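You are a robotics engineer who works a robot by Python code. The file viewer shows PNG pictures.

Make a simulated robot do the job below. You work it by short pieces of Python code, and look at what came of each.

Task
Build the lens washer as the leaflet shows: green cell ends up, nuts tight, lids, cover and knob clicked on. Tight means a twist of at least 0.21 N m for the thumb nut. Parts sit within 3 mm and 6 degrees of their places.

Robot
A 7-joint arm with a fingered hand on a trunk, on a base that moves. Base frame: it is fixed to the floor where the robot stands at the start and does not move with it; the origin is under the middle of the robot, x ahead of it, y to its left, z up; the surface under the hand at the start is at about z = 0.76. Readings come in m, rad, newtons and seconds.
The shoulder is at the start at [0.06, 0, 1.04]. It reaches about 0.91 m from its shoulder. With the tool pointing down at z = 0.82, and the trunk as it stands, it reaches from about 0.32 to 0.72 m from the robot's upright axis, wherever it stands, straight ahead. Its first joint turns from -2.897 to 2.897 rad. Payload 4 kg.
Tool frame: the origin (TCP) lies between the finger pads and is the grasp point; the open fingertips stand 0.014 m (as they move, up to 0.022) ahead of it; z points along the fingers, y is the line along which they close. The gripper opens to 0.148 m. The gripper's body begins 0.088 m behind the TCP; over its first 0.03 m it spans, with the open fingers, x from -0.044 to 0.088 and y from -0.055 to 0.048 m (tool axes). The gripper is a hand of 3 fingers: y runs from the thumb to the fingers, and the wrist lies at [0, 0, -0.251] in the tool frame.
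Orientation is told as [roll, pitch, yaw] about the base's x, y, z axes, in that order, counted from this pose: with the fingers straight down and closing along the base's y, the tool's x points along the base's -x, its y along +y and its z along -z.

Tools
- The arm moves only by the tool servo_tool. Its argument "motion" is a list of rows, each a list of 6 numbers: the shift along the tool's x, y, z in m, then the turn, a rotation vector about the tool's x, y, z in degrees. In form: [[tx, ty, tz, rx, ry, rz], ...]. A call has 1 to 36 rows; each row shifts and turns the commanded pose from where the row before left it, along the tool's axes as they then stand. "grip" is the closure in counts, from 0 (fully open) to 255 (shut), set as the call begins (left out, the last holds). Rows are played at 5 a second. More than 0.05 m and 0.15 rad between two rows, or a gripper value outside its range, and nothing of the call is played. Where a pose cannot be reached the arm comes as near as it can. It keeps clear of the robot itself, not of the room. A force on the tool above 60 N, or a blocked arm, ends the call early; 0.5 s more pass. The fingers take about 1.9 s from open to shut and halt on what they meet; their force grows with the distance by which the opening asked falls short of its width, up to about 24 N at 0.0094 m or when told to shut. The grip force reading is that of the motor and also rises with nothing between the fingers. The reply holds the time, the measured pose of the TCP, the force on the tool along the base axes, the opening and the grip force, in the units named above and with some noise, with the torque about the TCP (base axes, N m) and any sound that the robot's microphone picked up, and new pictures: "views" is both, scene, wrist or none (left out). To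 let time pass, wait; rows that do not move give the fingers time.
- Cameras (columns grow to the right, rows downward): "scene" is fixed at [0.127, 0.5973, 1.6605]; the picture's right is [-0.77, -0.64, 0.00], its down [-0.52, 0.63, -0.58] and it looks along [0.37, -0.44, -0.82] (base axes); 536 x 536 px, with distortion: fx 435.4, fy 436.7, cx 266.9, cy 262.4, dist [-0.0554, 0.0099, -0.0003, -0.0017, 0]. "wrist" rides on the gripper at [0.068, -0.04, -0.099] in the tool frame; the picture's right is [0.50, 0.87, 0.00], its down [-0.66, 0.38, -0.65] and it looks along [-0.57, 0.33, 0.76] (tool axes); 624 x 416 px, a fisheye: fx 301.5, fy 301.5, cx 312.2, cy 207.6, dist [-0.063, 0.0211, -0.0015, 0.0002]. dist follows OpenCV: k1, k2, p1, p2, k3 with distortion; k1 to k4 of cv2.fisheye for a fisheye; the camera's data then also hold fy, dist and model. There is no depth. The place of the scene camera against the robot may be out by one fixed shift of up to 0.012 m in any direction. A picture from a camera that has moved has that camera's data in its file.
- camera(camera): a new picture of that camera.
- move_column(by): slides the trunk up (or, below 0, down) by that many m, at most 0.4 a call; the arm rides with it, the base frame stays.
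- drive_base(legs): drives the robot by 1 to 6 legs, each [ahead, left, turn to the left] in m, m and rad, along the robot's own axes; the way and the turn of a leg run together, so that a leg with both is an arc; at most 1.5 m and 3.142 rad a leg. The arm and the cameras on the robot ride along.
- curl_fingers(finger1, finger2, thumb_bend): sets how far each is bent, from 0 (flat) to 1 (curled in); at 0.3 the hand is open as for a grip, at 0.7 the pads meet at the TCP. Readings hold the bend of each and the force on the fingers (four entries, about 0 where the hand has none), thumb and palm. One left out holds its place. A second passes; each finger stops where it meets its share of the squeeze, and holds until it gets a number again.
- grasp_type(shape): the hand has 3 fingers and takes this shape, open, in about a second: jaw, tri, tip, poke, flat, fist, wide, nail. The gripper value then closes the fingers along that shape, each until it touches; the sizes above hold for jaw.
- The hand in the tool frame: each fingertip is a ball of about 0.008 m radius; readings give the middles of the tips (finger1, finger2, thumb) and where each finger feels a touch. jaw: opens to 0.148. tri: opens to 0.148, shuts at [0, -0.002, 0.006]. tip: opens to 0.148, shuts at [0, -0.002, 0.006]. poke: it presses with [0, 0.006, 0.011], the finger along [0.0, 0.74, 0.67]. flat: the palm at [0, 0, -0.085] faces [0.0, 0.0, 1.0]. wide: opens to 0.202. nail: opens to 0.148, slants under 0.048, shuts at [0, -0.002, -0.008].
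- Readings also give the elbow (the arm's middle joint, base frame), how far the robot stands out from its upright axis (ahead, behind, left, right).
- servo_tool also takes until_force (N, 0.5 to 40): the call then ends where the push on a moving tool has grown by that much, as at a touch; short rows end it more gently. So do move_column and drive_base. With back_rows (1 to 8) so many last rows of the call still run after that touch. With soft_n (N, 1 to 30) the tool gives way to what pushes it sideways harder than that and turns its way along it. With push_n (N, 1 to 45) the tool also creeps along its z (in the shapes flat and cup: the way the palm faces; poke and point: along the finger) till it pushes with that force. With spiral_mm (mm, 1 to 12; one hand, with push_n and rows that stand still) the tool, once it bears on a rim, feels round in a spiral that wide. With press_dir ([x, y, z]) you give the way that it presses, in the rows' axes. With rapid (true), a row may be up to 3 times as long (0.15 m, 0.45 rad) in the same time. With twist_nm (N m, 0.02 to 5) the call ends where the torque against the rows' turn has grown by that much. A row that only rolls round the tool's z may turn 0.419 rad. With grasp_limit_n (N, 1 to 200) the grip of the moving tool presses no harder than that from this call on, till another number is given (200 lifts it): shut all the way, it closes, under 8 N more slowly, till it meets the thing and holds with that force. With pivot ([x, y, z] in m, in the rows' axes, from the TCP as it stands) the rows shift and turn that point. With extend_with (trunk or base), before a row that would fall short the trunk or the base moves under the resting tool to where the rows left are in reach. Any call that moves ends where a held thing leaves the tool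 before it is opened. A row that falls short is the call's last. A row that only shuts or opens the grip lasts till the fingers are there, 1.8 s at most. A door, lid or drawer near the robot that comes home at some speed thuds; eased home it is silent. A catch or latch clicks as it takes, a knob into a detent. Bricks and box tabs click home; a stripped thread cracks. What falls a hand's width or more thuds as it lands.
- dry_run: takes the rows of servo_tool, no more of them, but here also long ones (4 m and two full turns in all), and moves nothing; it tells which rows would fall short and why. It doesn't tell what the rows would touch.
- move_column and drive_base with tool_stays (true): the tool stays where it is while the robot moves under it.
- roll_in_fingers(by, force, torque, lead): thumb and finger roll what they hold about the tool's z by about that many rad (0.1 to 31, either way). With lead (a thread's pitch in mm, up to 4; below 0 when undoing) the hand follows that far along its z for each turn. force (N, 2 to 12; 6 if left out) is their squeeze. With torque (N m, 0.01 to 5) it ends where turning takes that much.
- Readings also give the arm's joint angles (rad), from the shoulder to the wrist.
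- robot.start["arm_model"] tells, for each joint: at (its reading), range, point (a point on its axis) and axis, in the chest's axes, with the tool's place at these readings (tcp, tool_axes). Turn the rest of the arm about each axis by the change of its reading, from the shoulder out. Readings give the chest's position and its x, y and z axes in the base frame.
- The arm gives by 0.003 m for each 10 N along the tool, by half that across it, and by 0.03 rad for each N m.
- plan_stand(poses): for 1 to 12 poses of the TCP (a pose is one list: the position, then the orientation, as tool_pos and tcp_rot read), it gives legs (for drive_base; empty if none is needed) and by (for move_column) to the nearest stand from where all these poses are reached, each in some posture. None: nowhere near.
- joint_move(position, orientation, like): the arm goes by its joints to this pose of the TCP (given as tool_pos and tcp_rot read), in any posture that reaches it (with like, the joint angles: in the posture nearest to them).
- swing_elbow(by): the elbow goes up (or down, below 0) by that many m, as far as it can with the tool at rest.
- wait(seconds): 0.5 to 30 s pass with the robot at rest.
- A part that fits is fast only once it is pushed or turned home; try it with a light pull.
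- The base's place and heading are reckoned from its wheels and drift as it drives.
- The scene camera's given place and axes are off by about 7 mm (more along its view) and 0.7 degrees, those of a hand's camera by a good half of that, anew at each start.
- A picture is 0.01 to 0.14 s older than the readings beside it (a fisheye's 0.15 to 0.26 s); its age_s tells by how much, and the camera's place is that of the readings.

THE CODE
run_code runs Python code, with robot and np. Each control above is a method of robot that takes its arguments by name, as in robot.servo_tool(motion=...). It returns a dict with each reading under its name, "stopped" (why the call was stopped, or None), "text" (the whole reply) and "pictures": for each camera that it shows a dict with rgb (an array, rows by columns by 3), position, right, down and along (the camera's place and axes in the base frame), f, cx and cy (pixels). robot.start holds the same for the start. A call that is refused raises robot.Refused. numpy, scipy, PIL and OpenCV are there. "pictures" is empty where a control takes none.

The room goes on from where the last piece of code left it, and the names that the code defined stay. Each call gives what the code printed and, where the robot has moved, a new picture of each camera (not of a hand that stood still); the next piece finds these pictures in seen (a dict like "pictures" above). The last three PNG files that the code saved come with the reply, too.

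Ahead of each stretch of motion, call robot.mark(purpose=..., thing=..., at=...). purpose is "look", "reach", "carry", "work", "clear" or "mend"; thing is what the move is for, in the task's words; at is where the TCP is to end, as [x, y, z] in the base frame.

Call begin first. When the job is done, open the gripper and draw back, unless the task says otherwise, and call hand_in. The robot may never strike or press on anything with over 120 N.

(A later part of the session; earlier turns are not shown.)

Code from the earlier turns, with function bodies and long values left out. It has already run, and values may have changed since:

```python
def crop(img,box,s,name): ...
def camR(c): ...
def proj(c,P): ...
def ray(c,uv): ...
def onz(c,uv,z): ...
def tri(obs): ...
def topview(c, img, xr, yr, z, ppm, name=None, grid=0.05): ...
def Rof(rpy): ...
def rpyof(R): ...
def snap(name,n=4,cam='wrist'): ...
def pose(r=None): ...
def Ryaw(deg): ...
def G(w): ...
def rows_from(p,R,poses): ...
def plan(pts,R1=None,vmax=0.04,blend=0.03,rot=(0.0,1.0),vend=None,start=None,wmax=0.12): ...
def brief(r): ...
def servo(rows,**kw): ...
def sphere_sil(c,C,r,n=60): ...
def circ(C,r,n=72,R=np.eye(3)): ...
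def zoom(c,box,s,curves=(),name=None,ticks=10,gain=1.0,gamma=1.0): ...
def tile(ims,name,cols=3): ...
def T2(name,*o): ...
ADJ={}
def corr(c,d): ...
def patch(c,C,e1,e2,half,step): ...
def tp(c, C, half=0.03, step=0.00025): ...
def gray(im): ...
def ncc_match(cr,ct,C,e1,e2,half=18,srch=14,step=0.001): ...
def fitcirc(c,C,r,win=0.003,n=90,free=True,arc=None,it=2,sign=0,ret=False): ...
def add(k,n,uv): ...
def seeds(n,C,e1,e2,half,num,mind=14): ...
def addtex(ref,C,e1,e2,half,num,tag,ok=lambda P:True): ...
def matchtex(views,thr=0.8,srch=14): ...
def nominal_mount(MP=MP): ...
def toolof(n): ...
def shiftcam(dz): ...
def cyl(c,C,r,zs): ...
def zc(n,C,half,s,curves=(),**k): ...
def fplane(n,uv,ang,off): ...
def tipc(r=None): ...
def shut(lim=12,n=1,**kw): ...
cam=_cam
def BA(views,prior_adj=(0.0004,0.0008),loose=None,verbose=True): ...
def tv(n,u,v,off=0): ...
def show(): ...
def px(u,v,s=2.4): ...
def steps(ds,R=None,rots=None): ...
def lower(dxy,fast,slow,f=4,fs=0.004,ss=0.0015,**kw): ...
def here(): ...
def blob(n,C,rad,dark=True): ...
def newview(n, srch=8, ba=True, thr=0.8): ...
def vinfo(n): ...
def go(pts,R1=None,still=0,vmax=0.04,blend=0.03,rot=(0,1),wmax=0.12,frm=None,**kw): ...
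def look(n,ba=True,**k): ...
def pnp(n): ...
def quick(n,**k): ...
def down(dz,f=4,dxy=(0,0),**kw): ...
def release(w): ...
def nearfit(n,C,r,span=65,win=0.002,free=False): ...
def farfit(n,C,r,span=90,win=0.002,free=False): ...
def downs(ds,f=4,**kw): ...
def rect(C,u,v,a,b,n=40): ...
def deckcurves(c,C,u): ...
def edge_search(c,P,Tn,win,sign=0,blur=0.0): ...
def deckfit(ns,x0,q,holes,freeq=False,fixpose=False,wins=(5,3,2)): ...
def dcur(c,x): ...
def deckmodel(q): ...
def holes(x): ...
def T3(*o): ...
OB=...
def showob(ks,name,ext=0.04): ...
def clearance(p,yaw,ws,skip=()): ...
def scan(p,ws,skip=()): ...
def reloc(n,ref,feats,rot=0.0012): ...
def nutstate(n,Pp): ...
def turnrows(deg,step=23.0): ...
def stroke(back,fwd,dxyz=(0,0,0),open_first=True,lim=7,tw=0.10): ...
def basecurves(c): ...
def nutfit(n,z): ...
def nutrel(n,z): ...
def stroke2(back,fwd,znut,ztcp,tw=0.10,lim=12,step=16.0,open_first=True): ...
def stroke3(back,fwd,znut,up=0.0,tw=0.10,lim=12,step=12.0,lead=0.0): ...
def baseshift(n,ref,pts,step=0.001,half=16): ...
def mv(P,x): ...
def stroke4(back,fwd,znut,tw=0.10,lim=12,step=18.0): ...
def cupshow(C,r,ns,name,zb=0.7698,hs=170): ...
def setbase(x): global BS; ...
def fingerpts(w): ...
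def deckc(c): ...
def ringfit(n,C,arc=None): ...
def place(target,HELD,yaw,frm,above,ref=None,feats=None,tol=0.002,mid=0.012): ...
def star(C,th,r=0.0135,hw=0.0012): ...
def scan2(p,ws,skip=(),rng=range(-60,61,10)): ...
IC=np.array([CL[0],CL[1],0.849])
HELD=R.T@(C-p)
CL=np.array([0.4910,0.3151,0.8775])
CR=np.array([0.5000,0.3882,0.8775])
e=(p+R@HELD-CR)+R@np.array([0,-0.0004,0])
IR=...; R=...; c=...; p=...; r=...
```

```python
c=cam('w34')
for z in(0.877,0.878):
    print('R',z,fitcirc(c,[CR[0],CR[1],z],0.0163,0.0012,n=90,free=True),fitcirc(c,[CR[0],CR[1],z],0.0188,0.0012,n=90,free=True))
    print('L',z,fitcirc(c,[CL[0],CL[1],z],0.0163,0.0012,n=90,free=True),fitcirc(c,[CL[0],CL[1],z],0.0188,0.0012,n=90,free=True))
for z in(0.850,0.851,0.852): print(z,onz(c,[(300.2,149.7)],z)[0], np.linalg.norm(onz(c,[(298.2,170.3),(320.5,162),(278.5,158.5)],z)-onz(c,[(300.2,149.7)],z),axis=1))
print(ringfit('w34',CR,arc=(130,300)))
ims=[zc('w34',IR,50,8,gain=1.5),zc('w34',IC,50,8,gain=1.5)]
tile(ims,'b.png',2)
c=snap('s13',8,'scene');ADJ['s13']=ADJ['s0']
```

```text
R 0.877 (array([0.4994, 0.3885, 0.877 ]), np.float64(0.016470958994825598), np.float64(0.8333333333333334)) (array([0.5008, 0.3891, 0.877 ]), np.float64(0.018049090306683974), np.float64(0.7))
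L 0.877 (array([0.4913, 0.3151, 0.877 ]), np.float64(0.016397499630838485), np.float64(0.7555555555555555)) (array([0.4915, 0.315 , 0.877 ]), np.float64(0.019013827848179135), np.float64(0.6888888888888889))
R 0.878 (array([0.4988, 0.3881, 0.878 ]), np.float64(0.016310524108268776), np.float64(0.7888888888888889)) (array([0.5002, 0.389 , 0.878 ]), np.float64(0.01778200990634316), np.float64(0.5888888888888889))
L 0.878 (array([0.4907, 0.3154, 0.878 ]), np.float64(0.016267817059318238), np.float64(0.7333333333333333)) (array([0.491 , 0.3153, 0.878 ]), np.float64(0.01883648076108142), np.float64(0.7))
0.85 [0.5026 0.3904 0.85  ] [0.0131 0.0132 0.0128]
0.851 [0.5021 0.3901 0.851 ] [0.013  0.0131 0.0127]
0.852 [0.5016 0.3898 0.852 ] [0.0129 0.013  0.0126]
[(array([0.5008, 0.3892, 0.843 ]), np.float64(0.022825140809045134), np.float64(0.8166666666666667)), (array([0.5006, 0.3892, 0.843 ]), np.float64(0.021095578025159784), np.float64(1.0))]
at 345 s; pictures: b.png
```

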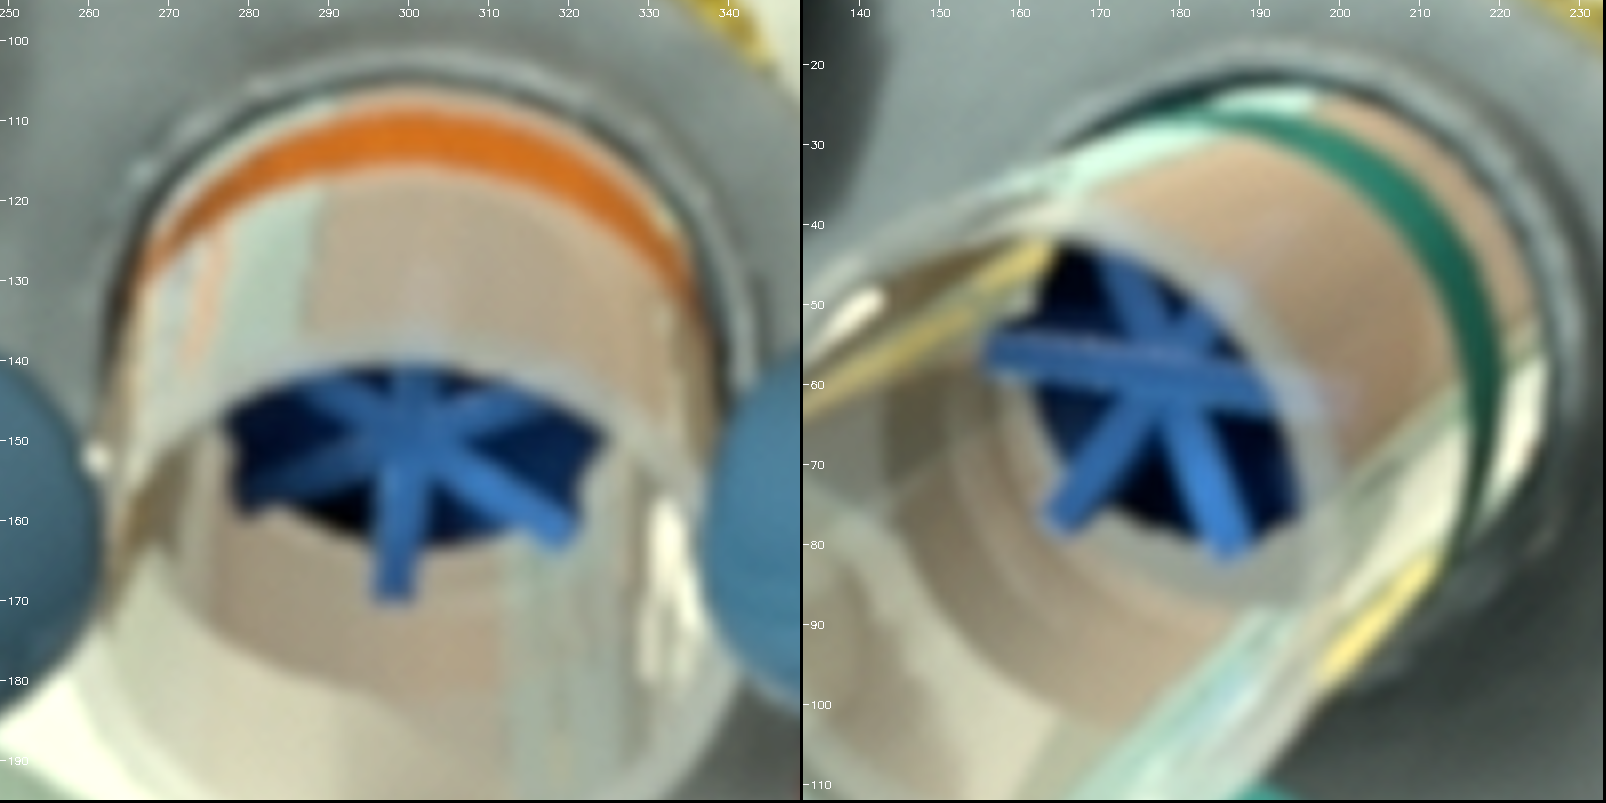

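```python
CL=np.array([0.4912,0.3152,0.8775]);CR=np.array([0.4995,0.3885,0.8775]);OB.pop('imp1',None)
HR=np.array([0.5019,0.3900,0.8514]);HL=np.array([0.4900,0.3118,0.8514])
TH=np.array([0,-0.067,0.006]);Rn=Ryaw(5)
T=HR-Rn@TH;T[2]=0.899;print(T)
robot.mark(purpose='mend',thing='impeller in the orange cup',at=[T[0],T[1],0.8665])
r=go([[p[0],p[1]+0.008,0.903],[T[0],T[1],0.903],T],Rn,still=3,vmax=0.02,blend=0.01,frm='w34',grip=G(0.118));print(r['fingertips'])
c=look('w35');p,R=toolof('w35');tb=p+R@np.array(r['fingertips'][2]);print(tb,tb-HR)
zoom(c,(0,0,624,416),2,[proj(c,tb),proj(c,HR)]+cyl(c,CR,0.0163,[CR[2]]),name='a.png',ticks=0)
zc('w35',tb,70,7,[proj(c,tb),proj(c,HR)]+cyl(c,CR,0.0163,[CR[2]]),name='b.png')
```

```text
[0.4961 0.4567 0.899 ]
t=346.9 p [0.4973 0.4563 0.8987] rpy [-0.11  0.11  5.21] F [0.5, -0.7, -0.7] T [-0.02, -0.01, 0.02] w 0.1172 ff 0.1 stop: None
   > mean force: [0.16, -0.19, 0.07]
   > joints allow a turn about the tool's z of: [4.887, -2.793]
[[0.0568, 0.0331, 0.0059], [-0.0575, 0.0329, 0.0063], [-0.0001, -0.0673, 0.007]]
{'w35': 44}
w35 44 med 0.06 >1: [] TCP [0.4963 0.4571 0.8988] [-0.02  0.07  5.16] -read [-1.   0.8  0.1]
[0.5024 0.3901 0.8918] [0.0005 0.0001 0.0404]
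at 347 s; pictures: scene, wrist, a.png, b.png
```

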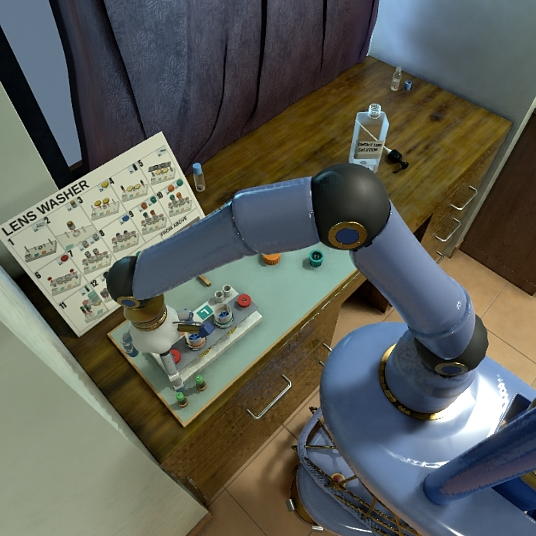

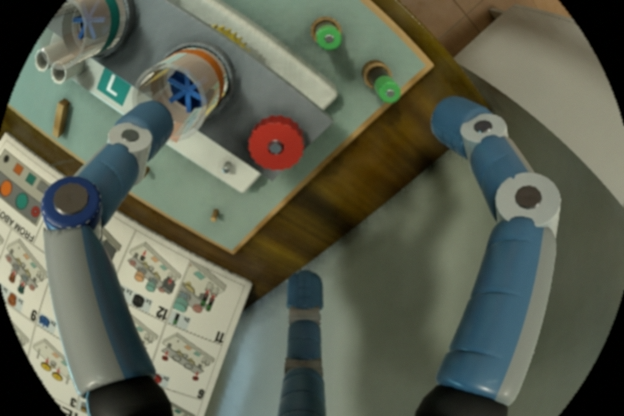

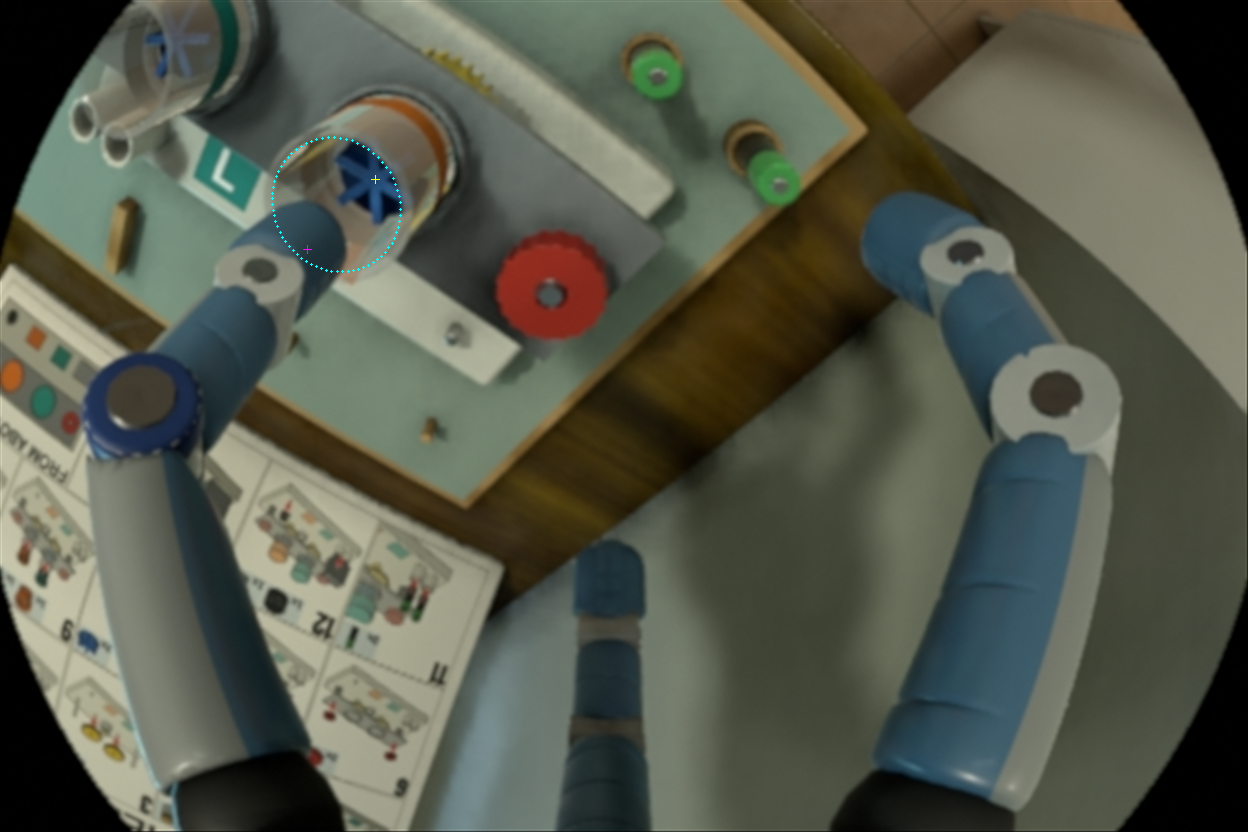

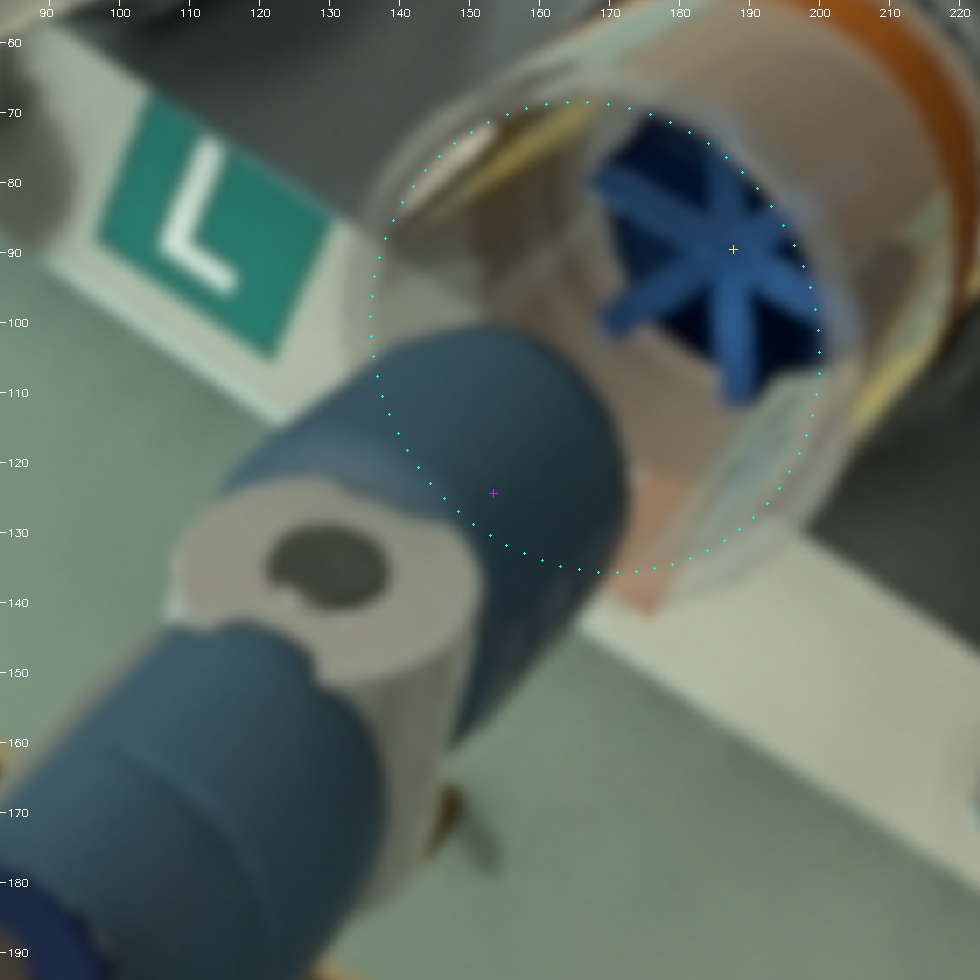

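```python
print(T3(('w34',(300.2,149.7)),('w35',(187.0,89.8))),fitcirc(c,[CR[0],CR[1],0.8775],0.0163,0.0012,n=90,free=True))
r=servo(steps([[-0.0002,0,-0.005]]+[[0,0,-0.005]]*4+[[0,0,-0.003]],R)+[[0]*6]*2,until_force=3);print(r['fingertips'],r['finger forces'])
c=quick('q');p,R=toolof('q');tb=p+R@np.array(r['fingertips'][2]);print(tb,tb-HR)
zc('q',tb,70,7,[proj(c,tb),proj(c,star(HR,32,0.0129))]+cyl(c,CR,0.0163,[CR[2]]),name='b.png')
```

```text
(array([0.5018, 0.3898, 0.8521]), np.float64(0.1)) (array([0.4995, 0.3888, 0.8775]), np.float64(0.016422203700123903), np.float64(0.5555555555555556))
t=348.7 p [0.4957 0.4542 0.8697] rpy [-0.11  0.11  5.21] F [0.3, -0.8, 0.4] T [-0.02, -0.02, 0.0] w 0.1172 ff 0.1 stop: None
   > mean force: [0.14, 0.16, 0.03]
   > joints allow a turn about the tool's z of: [4.887, -2.793]
[[0.0568, 0.0331, 0.0059], [-0.0575, 0.0329, 0.0063], [-0.0001, -0.0673, 0.007]] [0.0, 0.0, 0.0, 0.0, 0.0, 0.0]
{'q': 30}
q 30 med 0.08 >1: [] TCP [0.4955 0.456  0.8696] [0.03 0.13 5.21] -read [-0.2  1.8 -0.1]
[0.5017 0.389  0.8625] [-0.0002 -0.001   0.0111]
at 349 s; pictures: scene, wrist, b.png
```

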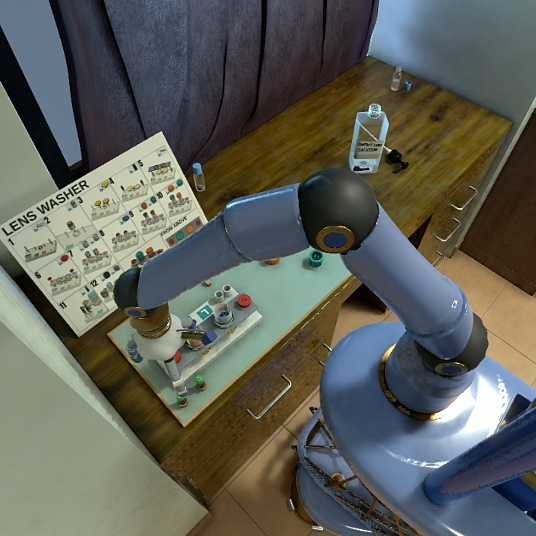

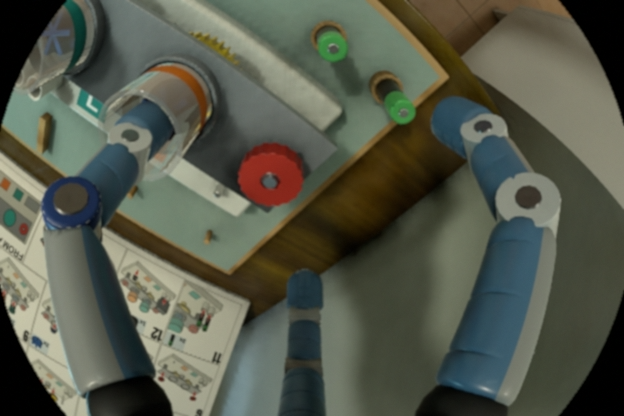

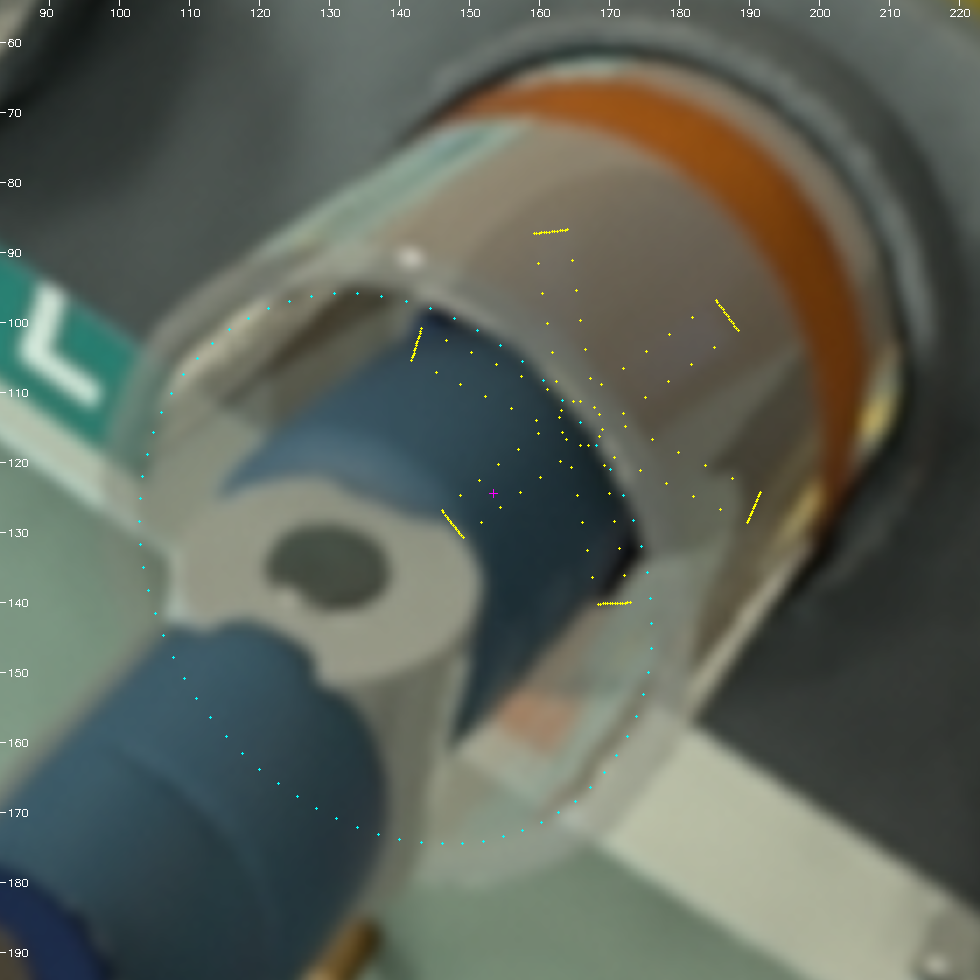

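```python
r=servo([[0]*6]*5,push_n=2);print(r['fingertips'],r['finger forces'])
c=quick('q');p,R=toolof('q');tb0=p+R@np.array(r['fingertips'][2]);print(tb0,tb0-HR)
if r['finger forces'][4]+r['finger forces'][5]>0.8:
    r=servo(steps([[-0.0007,-0.0004,0]]*3,R)+[[0]*6]*2,push_n=2);print(r['fingertips'],r['finger forces'])
    c=quick('q');p,R=toolof('q');tb=p+R@np.array(r['fingertips'][2]);print(tb,(tb-tb0)*1000)
zc('q',tb,70,7,[proj(c,tb)]+cyl(c,CR,0.0163,[CR[2]]),name='b.png')
```

```text
t=350.1 p [0.4956 0.456  0.8663] rpy [-0.11  0.11  5.21] F [-0.7, -0.1, 0.9] T [0.01, 0.03, 0.03] w 0.1172 ff 0.0 stop: None
   > mean force: [0.18, 0.11, -0.01]
   > joints allow a turn about the tool's z of: [4.887, -2.793]
[[0.0568, 0.0331, 0.0059], [-0.0575, 0.0329, 0.0063], [-0.0001, -0.0673, 0.007]] [0.0, 0.0, 0.0, 0.0, 0.1, 0.0]
{'q': 28}
q 28 med 0.06 >1: [] TCP [0.4957 0.4567 0.8665] [-0.03  0.07  5.12] -read [0.1 0.7 0.2]
[0.5018 0.3896 0.8595] [-0.0001 -0.0004  0.0081]
at 350 s; pictures: scene, wrist, b.png
```

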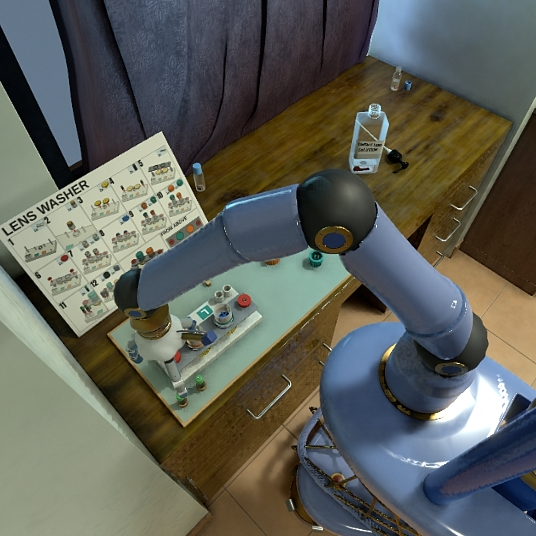

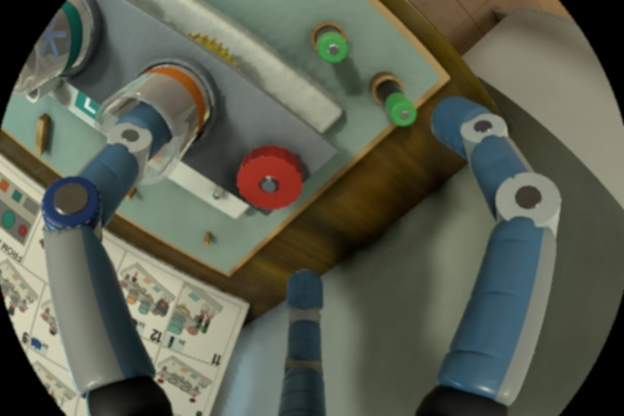

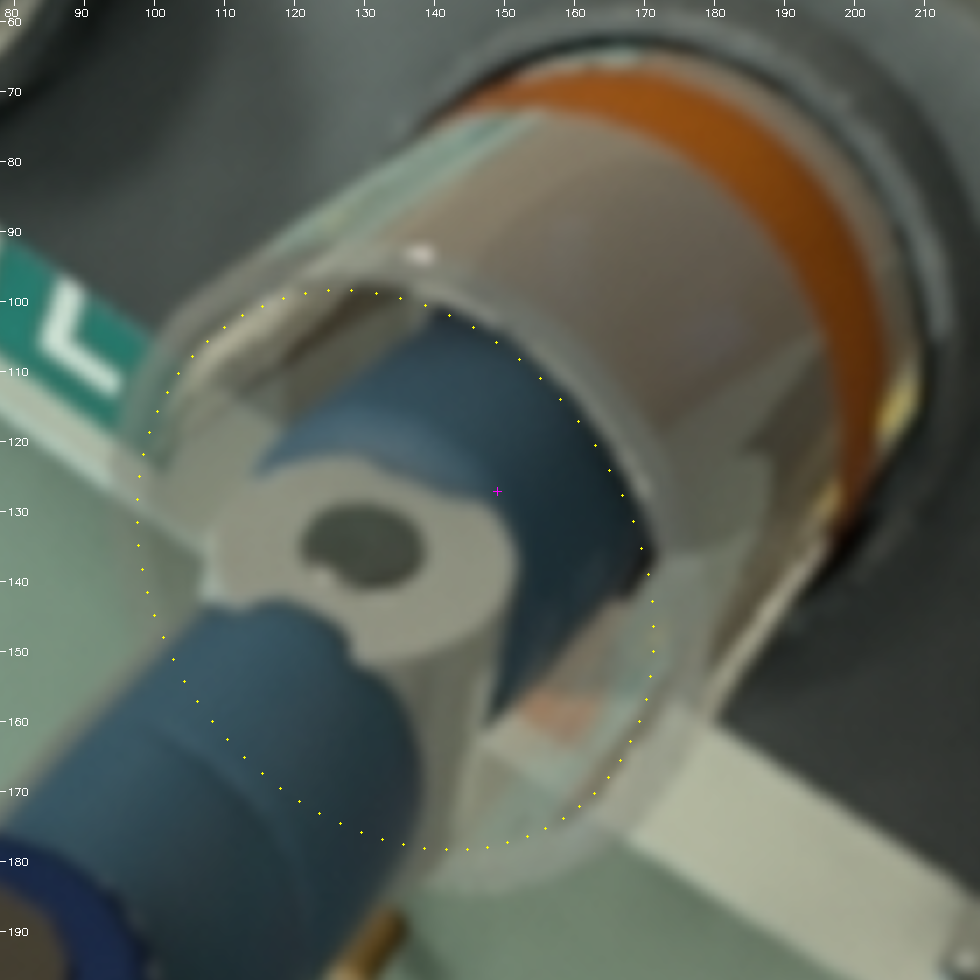

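```python
r=servo([[0]*6]*5,push_n=2);print(r['fingertips'],r['finger forces'])
c=quick('q');p,R=toolof('q');tb0=p+R@np.array(r['fingertips'][2]);print(tb0,tb0-HR);tb=tb0
if r['finger forces'][4]+r['finger forces'][5]>0.8:
    r=servo(steps([[-0.0007,-0.0004,0]]*3,R)+[[0]*6]*2,push_n=2);print(r['fingertips'],r['finger forces'])
    c=quick('q');p,R=toolof('q');tb=p+R@np.array(r['fingertips'][2]);print(tb,(tb-tb0)*1000)
zc('q',tb,70,7,[proj(c,tb)]+cyl(c,CR,0.0163,[CR[2]]),name='b.png')
```

```text
t=351.4 p [0.495  0.4548 0.8648] rpy [-0.4   0.11  5.1 ] F [0.0, 0.4, -0.2] T [-0.04, -0.02, -0.01] w 0.1175 ff 0.1 stop: None
   > mean force: [0.05, -0.12, 1.43]
   > joints allow a turn about the tool's z of: [4.887, -2.793]
[[0.0568, 0.0331, 0.0059], [-0.0575, 0.0329, 0.0063], [0.0003, -0.0674, 0.0051]] [0.0, 0.0, 0.0, 0.1, 0.2, 0.0]
{'q': 31}
q 31 med 0.08 >1: [] TCP [0.4961 0.456  0.8657] [-0.38  0.11  5.17] -read [1.1 1.2 0.9]
[0.5019 0.3888 0.861 ] [-0.     -0.0012  0.0096]
at 351 s; pictures: scene, wrist, b.png
```

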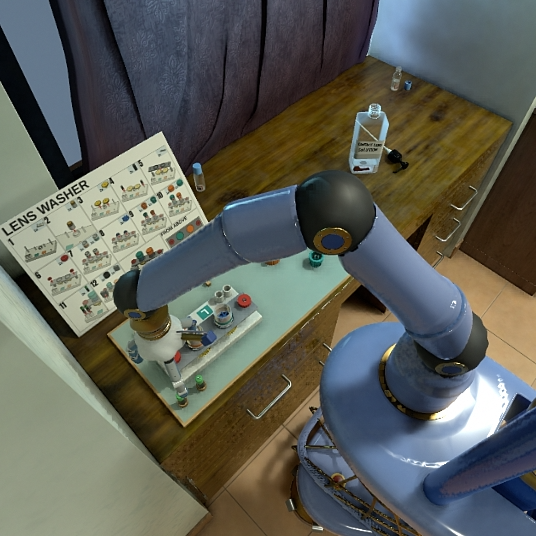

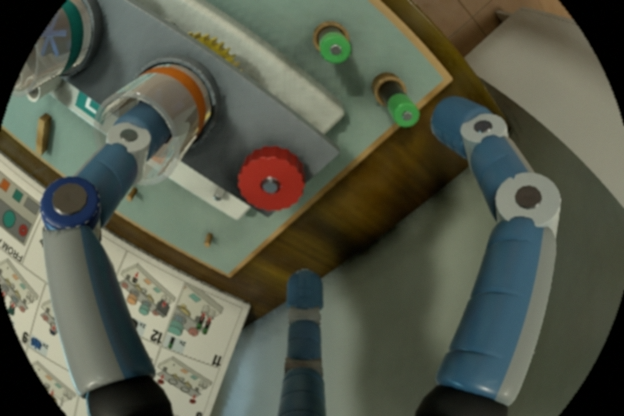

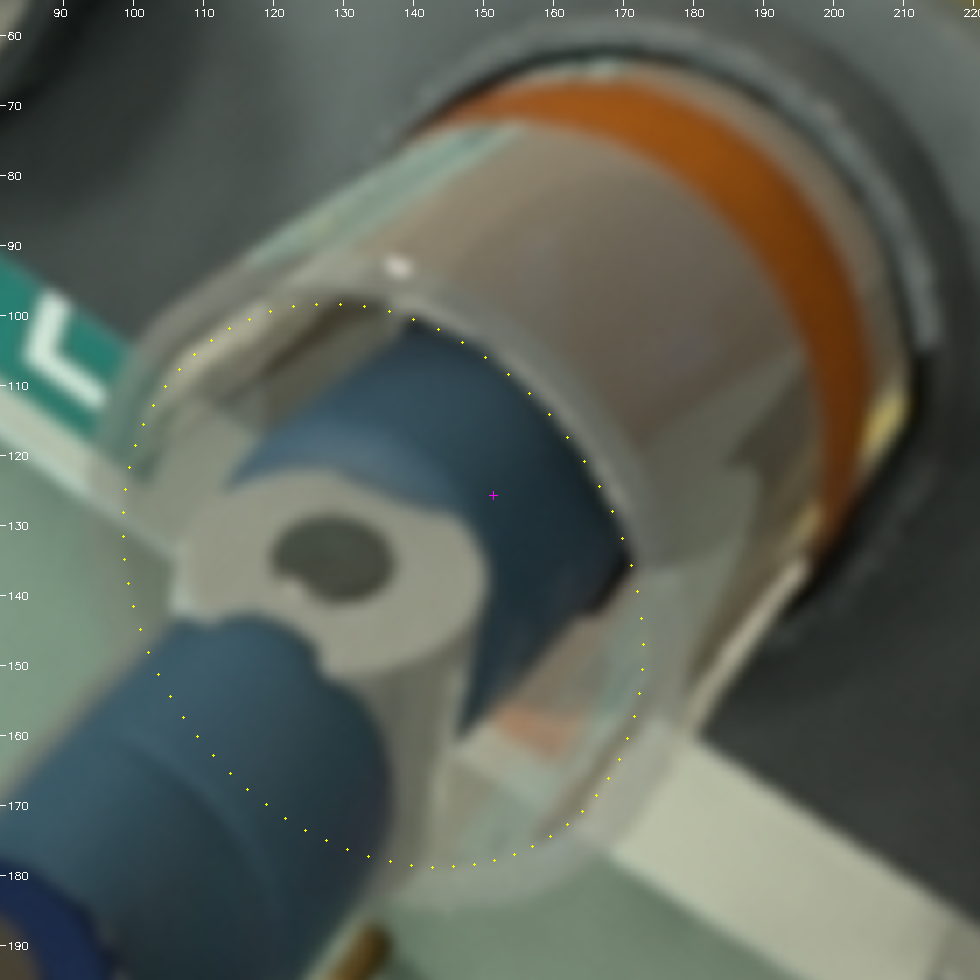

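```python
r=servo([[0]*6]*2+steps([[-0.0007,-0.0002,0]]*3,R)+[[0]*6]*2,push_n=2.5);print(r['fingertips'],r['finger forces'])
c=quick('q');p,R=toolof('q');tb=p+R@np.array(r['fingertips'][2]);print(tb,(tb-tb0)*1000)
zc('q',tb,70,7,[proj(c,tb)]+cyl(c,CR,0.0163,[CR[2]]),name='b.png')
```

```text
t=353.2 p [0.4938 0.4532 0.8644] rpy [-0.46  0.    5.1 ] F [0.2, 0.2, 2.9] T [-0.23, -0.03, 0.0] w 0.118 ff 0.0 stop: None
   > mean force: [0.41, 0.13, 2.23]
   > touch: [-, -, [0.0005, -0.0713, 0.0134]]
   > joints allow a turn about the tool's z of: [4.887, -2.793]
[[0.0568, 0.0331, 0.0059], [-0.0575, 0.0329, 0.0063], [-0.0002, -0.067, 0.006]] [0.0, 0.0, 0.1, 0.1, 3.1, 0.1]
{'q': 31}
q 31 med 0.08 >1: ['M167'] TCP [0.4939 0.4555 0.8647] [-0.53  0.01  5.2 ] -read [0.1 2.3 0.3]
[0.5002 0.3887 0.8593] [-1.6804 -0.0521 -1.6855]
at 353 s; pictures: scene, wrist, b.png
```

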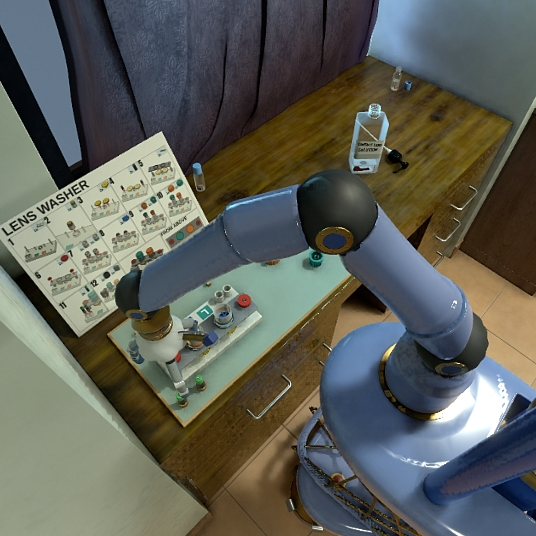

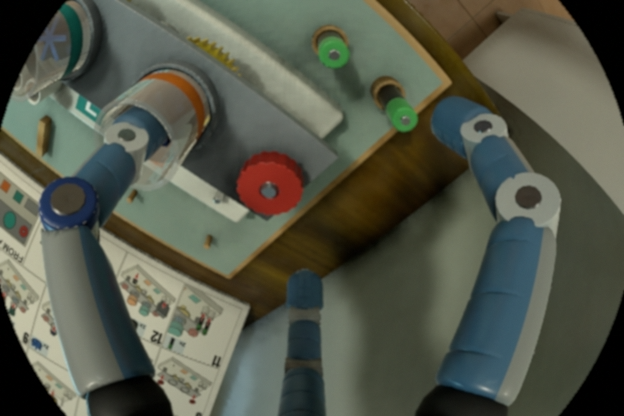

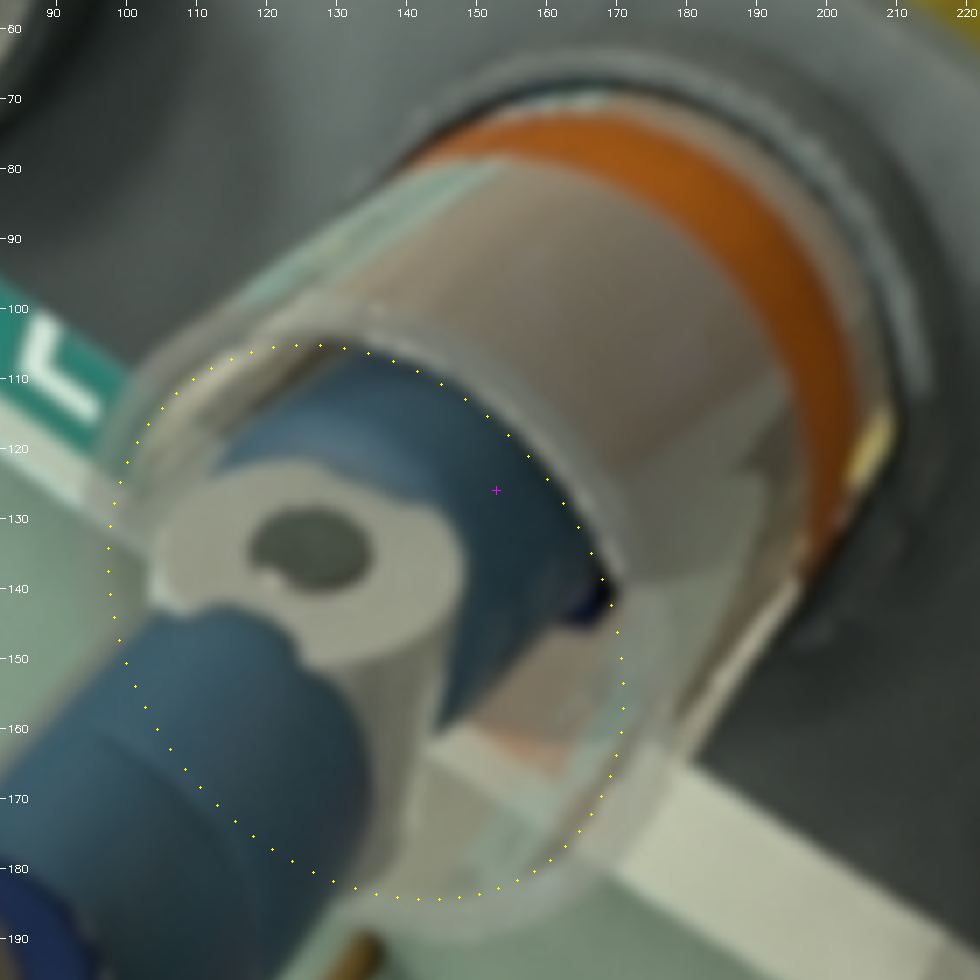

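```python
print(onz(c,[(165.5,145.5)],0.852), onz(cam('w35'),[(188.5,112)],0.852),onz(cam('w34'),[(320.8,162.3),(298.2,170.3)],0.852))
H0=np.array([0.5018,0.3898,0.852])
zc('q',tb,35,14,[proj(c,star(H0,33,0.0129)),proj(c,star(H0+[-0.0017,-0.0008,0],33,0.0129))],name='b.png',gain=1.8)
```

```text
[[0.5116 0.3957 0.852 ]] [[0.5131 0.3959 0.852 ]] [[0.502  0.4031 0.852 ]
 [0.5131 0.3961 0.852 ]]
at 353 s; pictures: b.png
```

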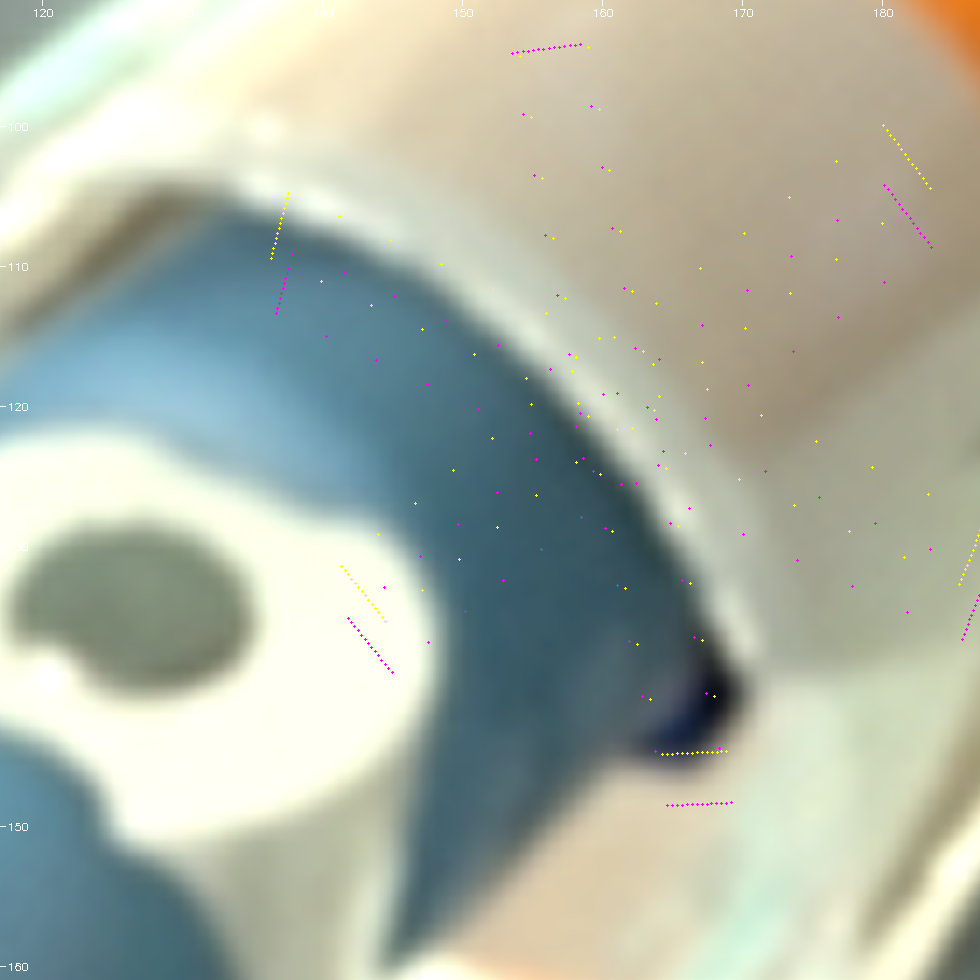

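```python
HL=np.array([0.4898,0.3120,0.852])
T=HL+[0.0004,0.001,0]-Rn@TH;T[2]=0.898;print(T)
robot.mark(purpose='mend',thing='impeller in the teal cup',at=[T[0],T[1],0.8655])
r=go([[p[0],p[1]+0.0005,0.909],[T[0],T[1],0.909],T],Rn,still=2,vmax=0.022,blend=0.01,frm='q');print(r['fingertips'])
c=look('w36');p,R=toolof('w36');tb=p+R@np.array(r['fingertips'][2]);print(tb,tb-HL)
H1=np.array([0.5003,0.3895,0.852])
tile([zc('w36',tb,60,6,[proj(c,tb),proj(c,star(HL,47,0.0129))]+cyl(c,CL,0.0163,[CL[2]])),zc('w36',H1,60,6,[proj(c,star(H1,30,0.0129))]+cyl(c,CR,0.0163,[CR[2]]))],'b.png',2)
```

```text
[0.4844 0.3797 0.898 ]
t=355.4 p [0.4838 0.3784 0.8964] rpy [0.06 0.   5.21] F [0.3, 1.2, 0.7] T [0.0, -0.03, -0.02] w 0.118 ff 0.1 stop: None
   > mean force: [-0.06, -0.18, -0.29]
   > joints allow a turn about the tool's z of: [5.061, -2.793]
[[0.0568, 0.0331, 0.0059], [-0.0575, 0.0329, 0.0063], [-0.0002, -0.067, 0.006]]
{'w36': 70}
w36 70 med 0.05 >1: [] TCP [0.4853 0.3801 0.8973] [0.04 0.02 5.16] -read [1.5 1.7 0.9]
[0.4916 0.3134 0.8912] [0.0018 0.0014 0.0392]
at 355 s; pictures: scene, wrist, b.png
```

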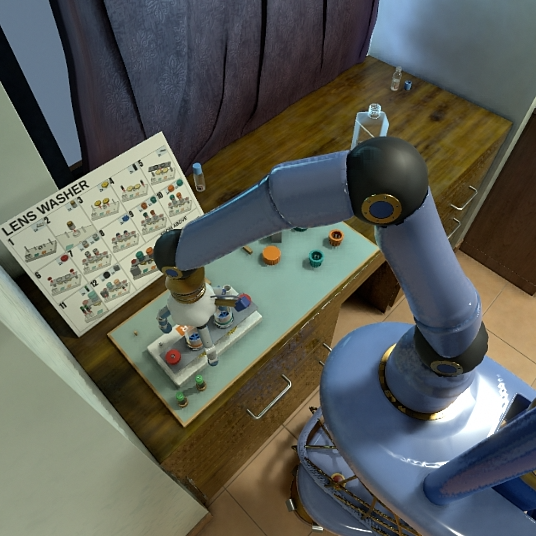

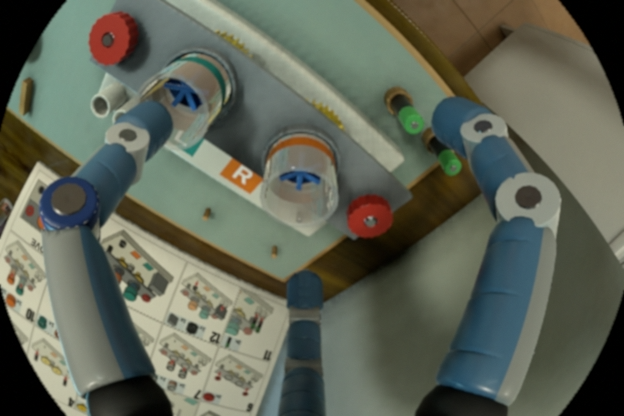

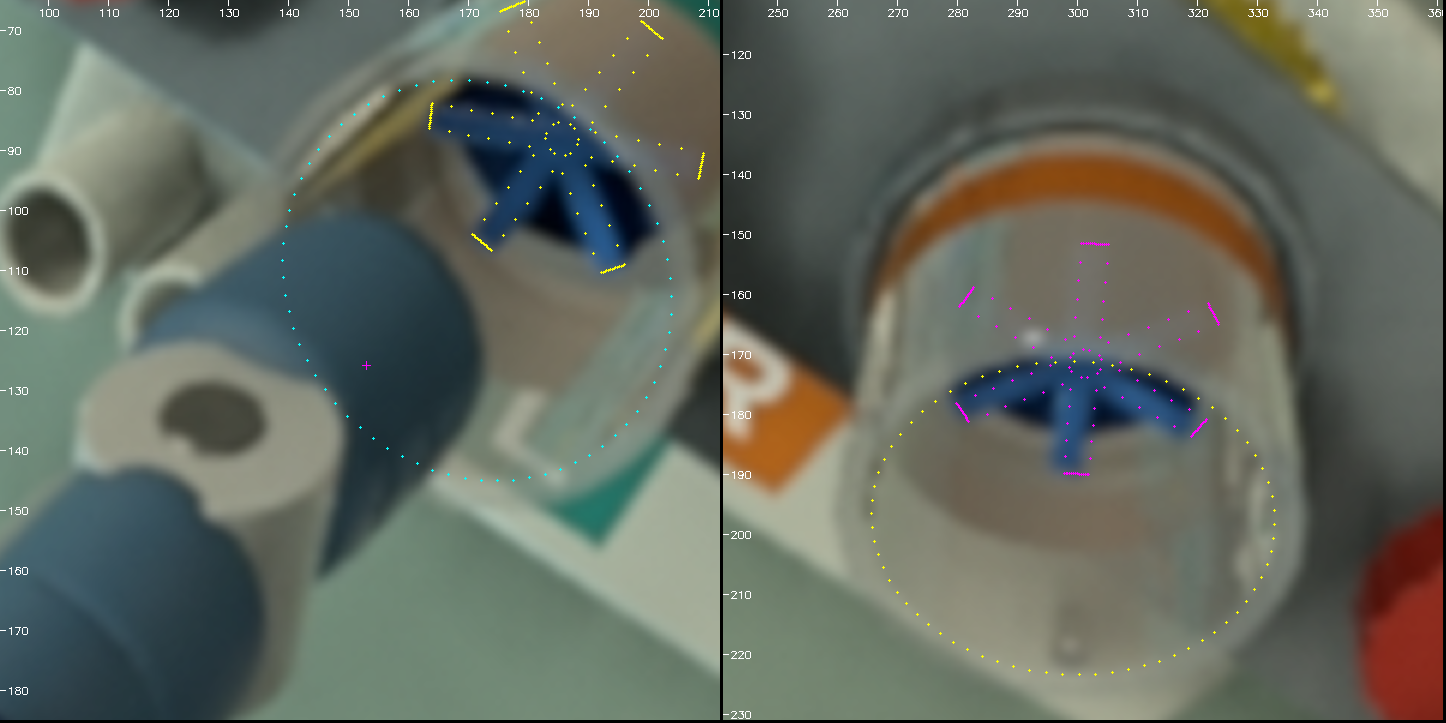

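```python
r=servo(steps([[-0.0008,-0.0002,-0.005]]+[[0,0,-0.005]]*4+[[0,0,-0.004],[0,0,-0.0015]],R)+[[0]*6]*2,until_force=3)
c=quick('q');p,R=toolof('q');tb0=p+R@np.array(r['fingertips'][2]);print(tb0,(tb0-HL)*1000)
if abs(tb0-HL)[:2].max()<0.003 and p[2]<0.869:
    r=servo([[0]*6]*5+steps([[0.0004,0.0009,0]]*4,R)+[[0]*6]*2,push_n=2.5);print(r['fingertips'],r['finger forces'])
    c=quick('q');p,R=toolof('q');tb=p+R@np.array(r['fingertips'][2]);print(tb,(tb-tb0)*1000)
zc('q',tb,45,11,[proj(c,star(HL,47,0.0129)),proj(c,star(HL+[0.0015,0.003,0],47,0.0129))],name='b.png',gain=1.6)
```

```text
t=357.4 p [0.4826 0.3791 0.8648] rpy [-0.11  0.    5.21] F [-0.1, 0.9, 0.5] T [-0.05, -0.03, 0.04] w 0.118 ff 0.1 stop: None
   > mean force: [-0.06, -0.14, 0.54]
   > touch: [-, -, [-0.0009, -0.0699, 0.0132]]
   > joints allow a turn about the tool's z of: [5.061, -2.793]
{'q': 56}
q 56 med 0.07 >1: [] TCP [0.4835 0.3793 0.8654] [-0.1  -0.02  5.2 ] -read [0.9 0.2 0.6]
[0.4897 0.3126 0.8595] [-0.0634  0.6218  7.4868]
t=360.0 p [0.4837 0.3821 0.8649] rpy [ 0.   -0.17  5.16] F [-0.5, -0.6, 4.5] T [-0.27, -0.01, 0.01] w 0.1182 ff 0.1 stop: None
   > mean force: [-0.35, -0.19, 3.03]
   > touch: [-, -, [0.0005, -0.0722, 0.0134]]
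   > joints allow a turn about the tool's z of: [5.061, -2.793]
[[0.0568, 0.0331, 0.0059], [-0.0575, 0.0329, 0.0063], [-0.0002, -0.067, 0.006]] [0.0, 0.1, 0.0, 0.0, 3.5, 0.0]
{'q': 63}
q 62 med 0.08 >1: [] TCP [0.4851 0.383  0.8654] [ 0.07 -0.17  5.13] -read [1.4 0.9 0.5]
[0.4913 0.3163 0.8593] [ 1.5409  3.7202 -0.1827]
at 360 s; pictures: scene, wrist, b.png
```

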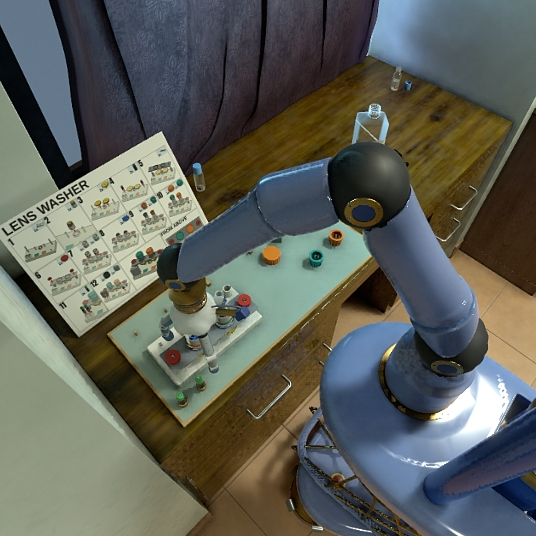

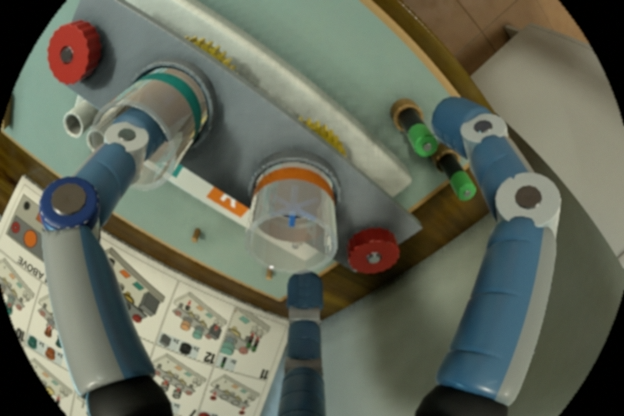

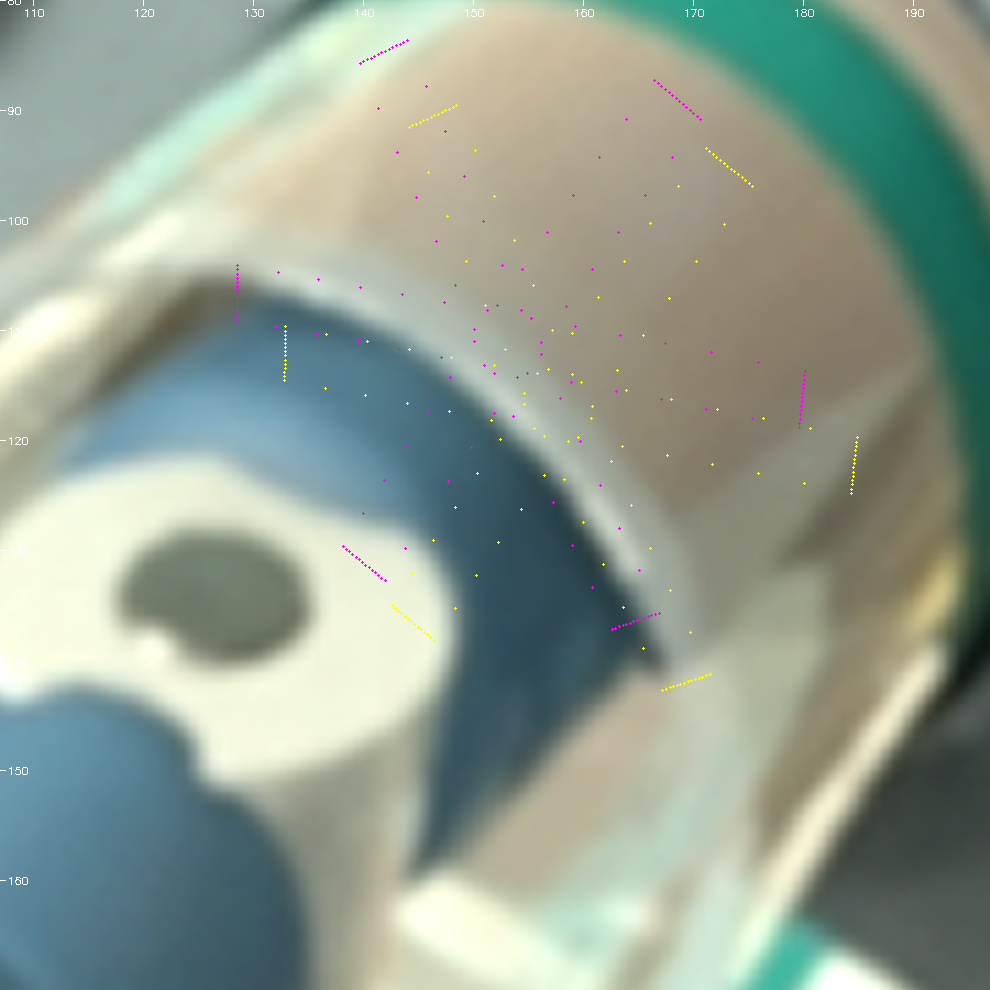

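```python
robot.mark(purpose='clear',thing='impeller in the teal cup',at=[p[0],p[1],0.912])
r=go([[p[0],p[1],0.912]],Rn,still=2,vmax=0.02,frm='q')
c=look('w37');p,R=toolof('w37')
HL2=np.array([CL[0],CL[1],0.852]);HR2=np.array([CR[0],CR[1],0.852])
tile([zc('w37',HL2,50,8,[proj(c,star(HL2,47,0.0129))]+cyl(c,CL,0.0163,[CL[2]])),zc('w37',HR2,50,8,[proj(c,star(HR2,30,0.0129))]+cyl(c,CR,0.0163,[CR[2]]))],'b.png',2)
print(fitcirc(c,CL,0.0163,0.0012,n=90,free=True),fitcirc(c,CR,0.0163,0.0012,n=90,free=True))
```

```text
t=361.3 p [0.4864 0.3807 0.911 ] rpy [0.06 0.17 4.7 ] F [-0.2, -0.3, -0.6] T [0.01, 0.01, 0.03] w 0.1174 ff 0.1 stop: None
   > mean force: [-0.42, -0.38, 0.02]
   > joints allow a turn about the tool's z of: [5.061, -2.793]
{'w37': 72}
w37 72 med 0.06 >1: [] TCP [0.4859 0.3823 0.9119] [0.13 0.24 4.65] -read [-0.5  1.6  0.9]
(array([0.4917, 0.3147, 0.8775]), np.float64(0.016386521324772196), np.float64(0.5333333333333333)) (array([0.4998, 0.3882, 0.8775]), np.float64(0.016414595908027987), np.float64(0.7777777777777778))
at 361 s; pictures: scene, wrist, b.png
```

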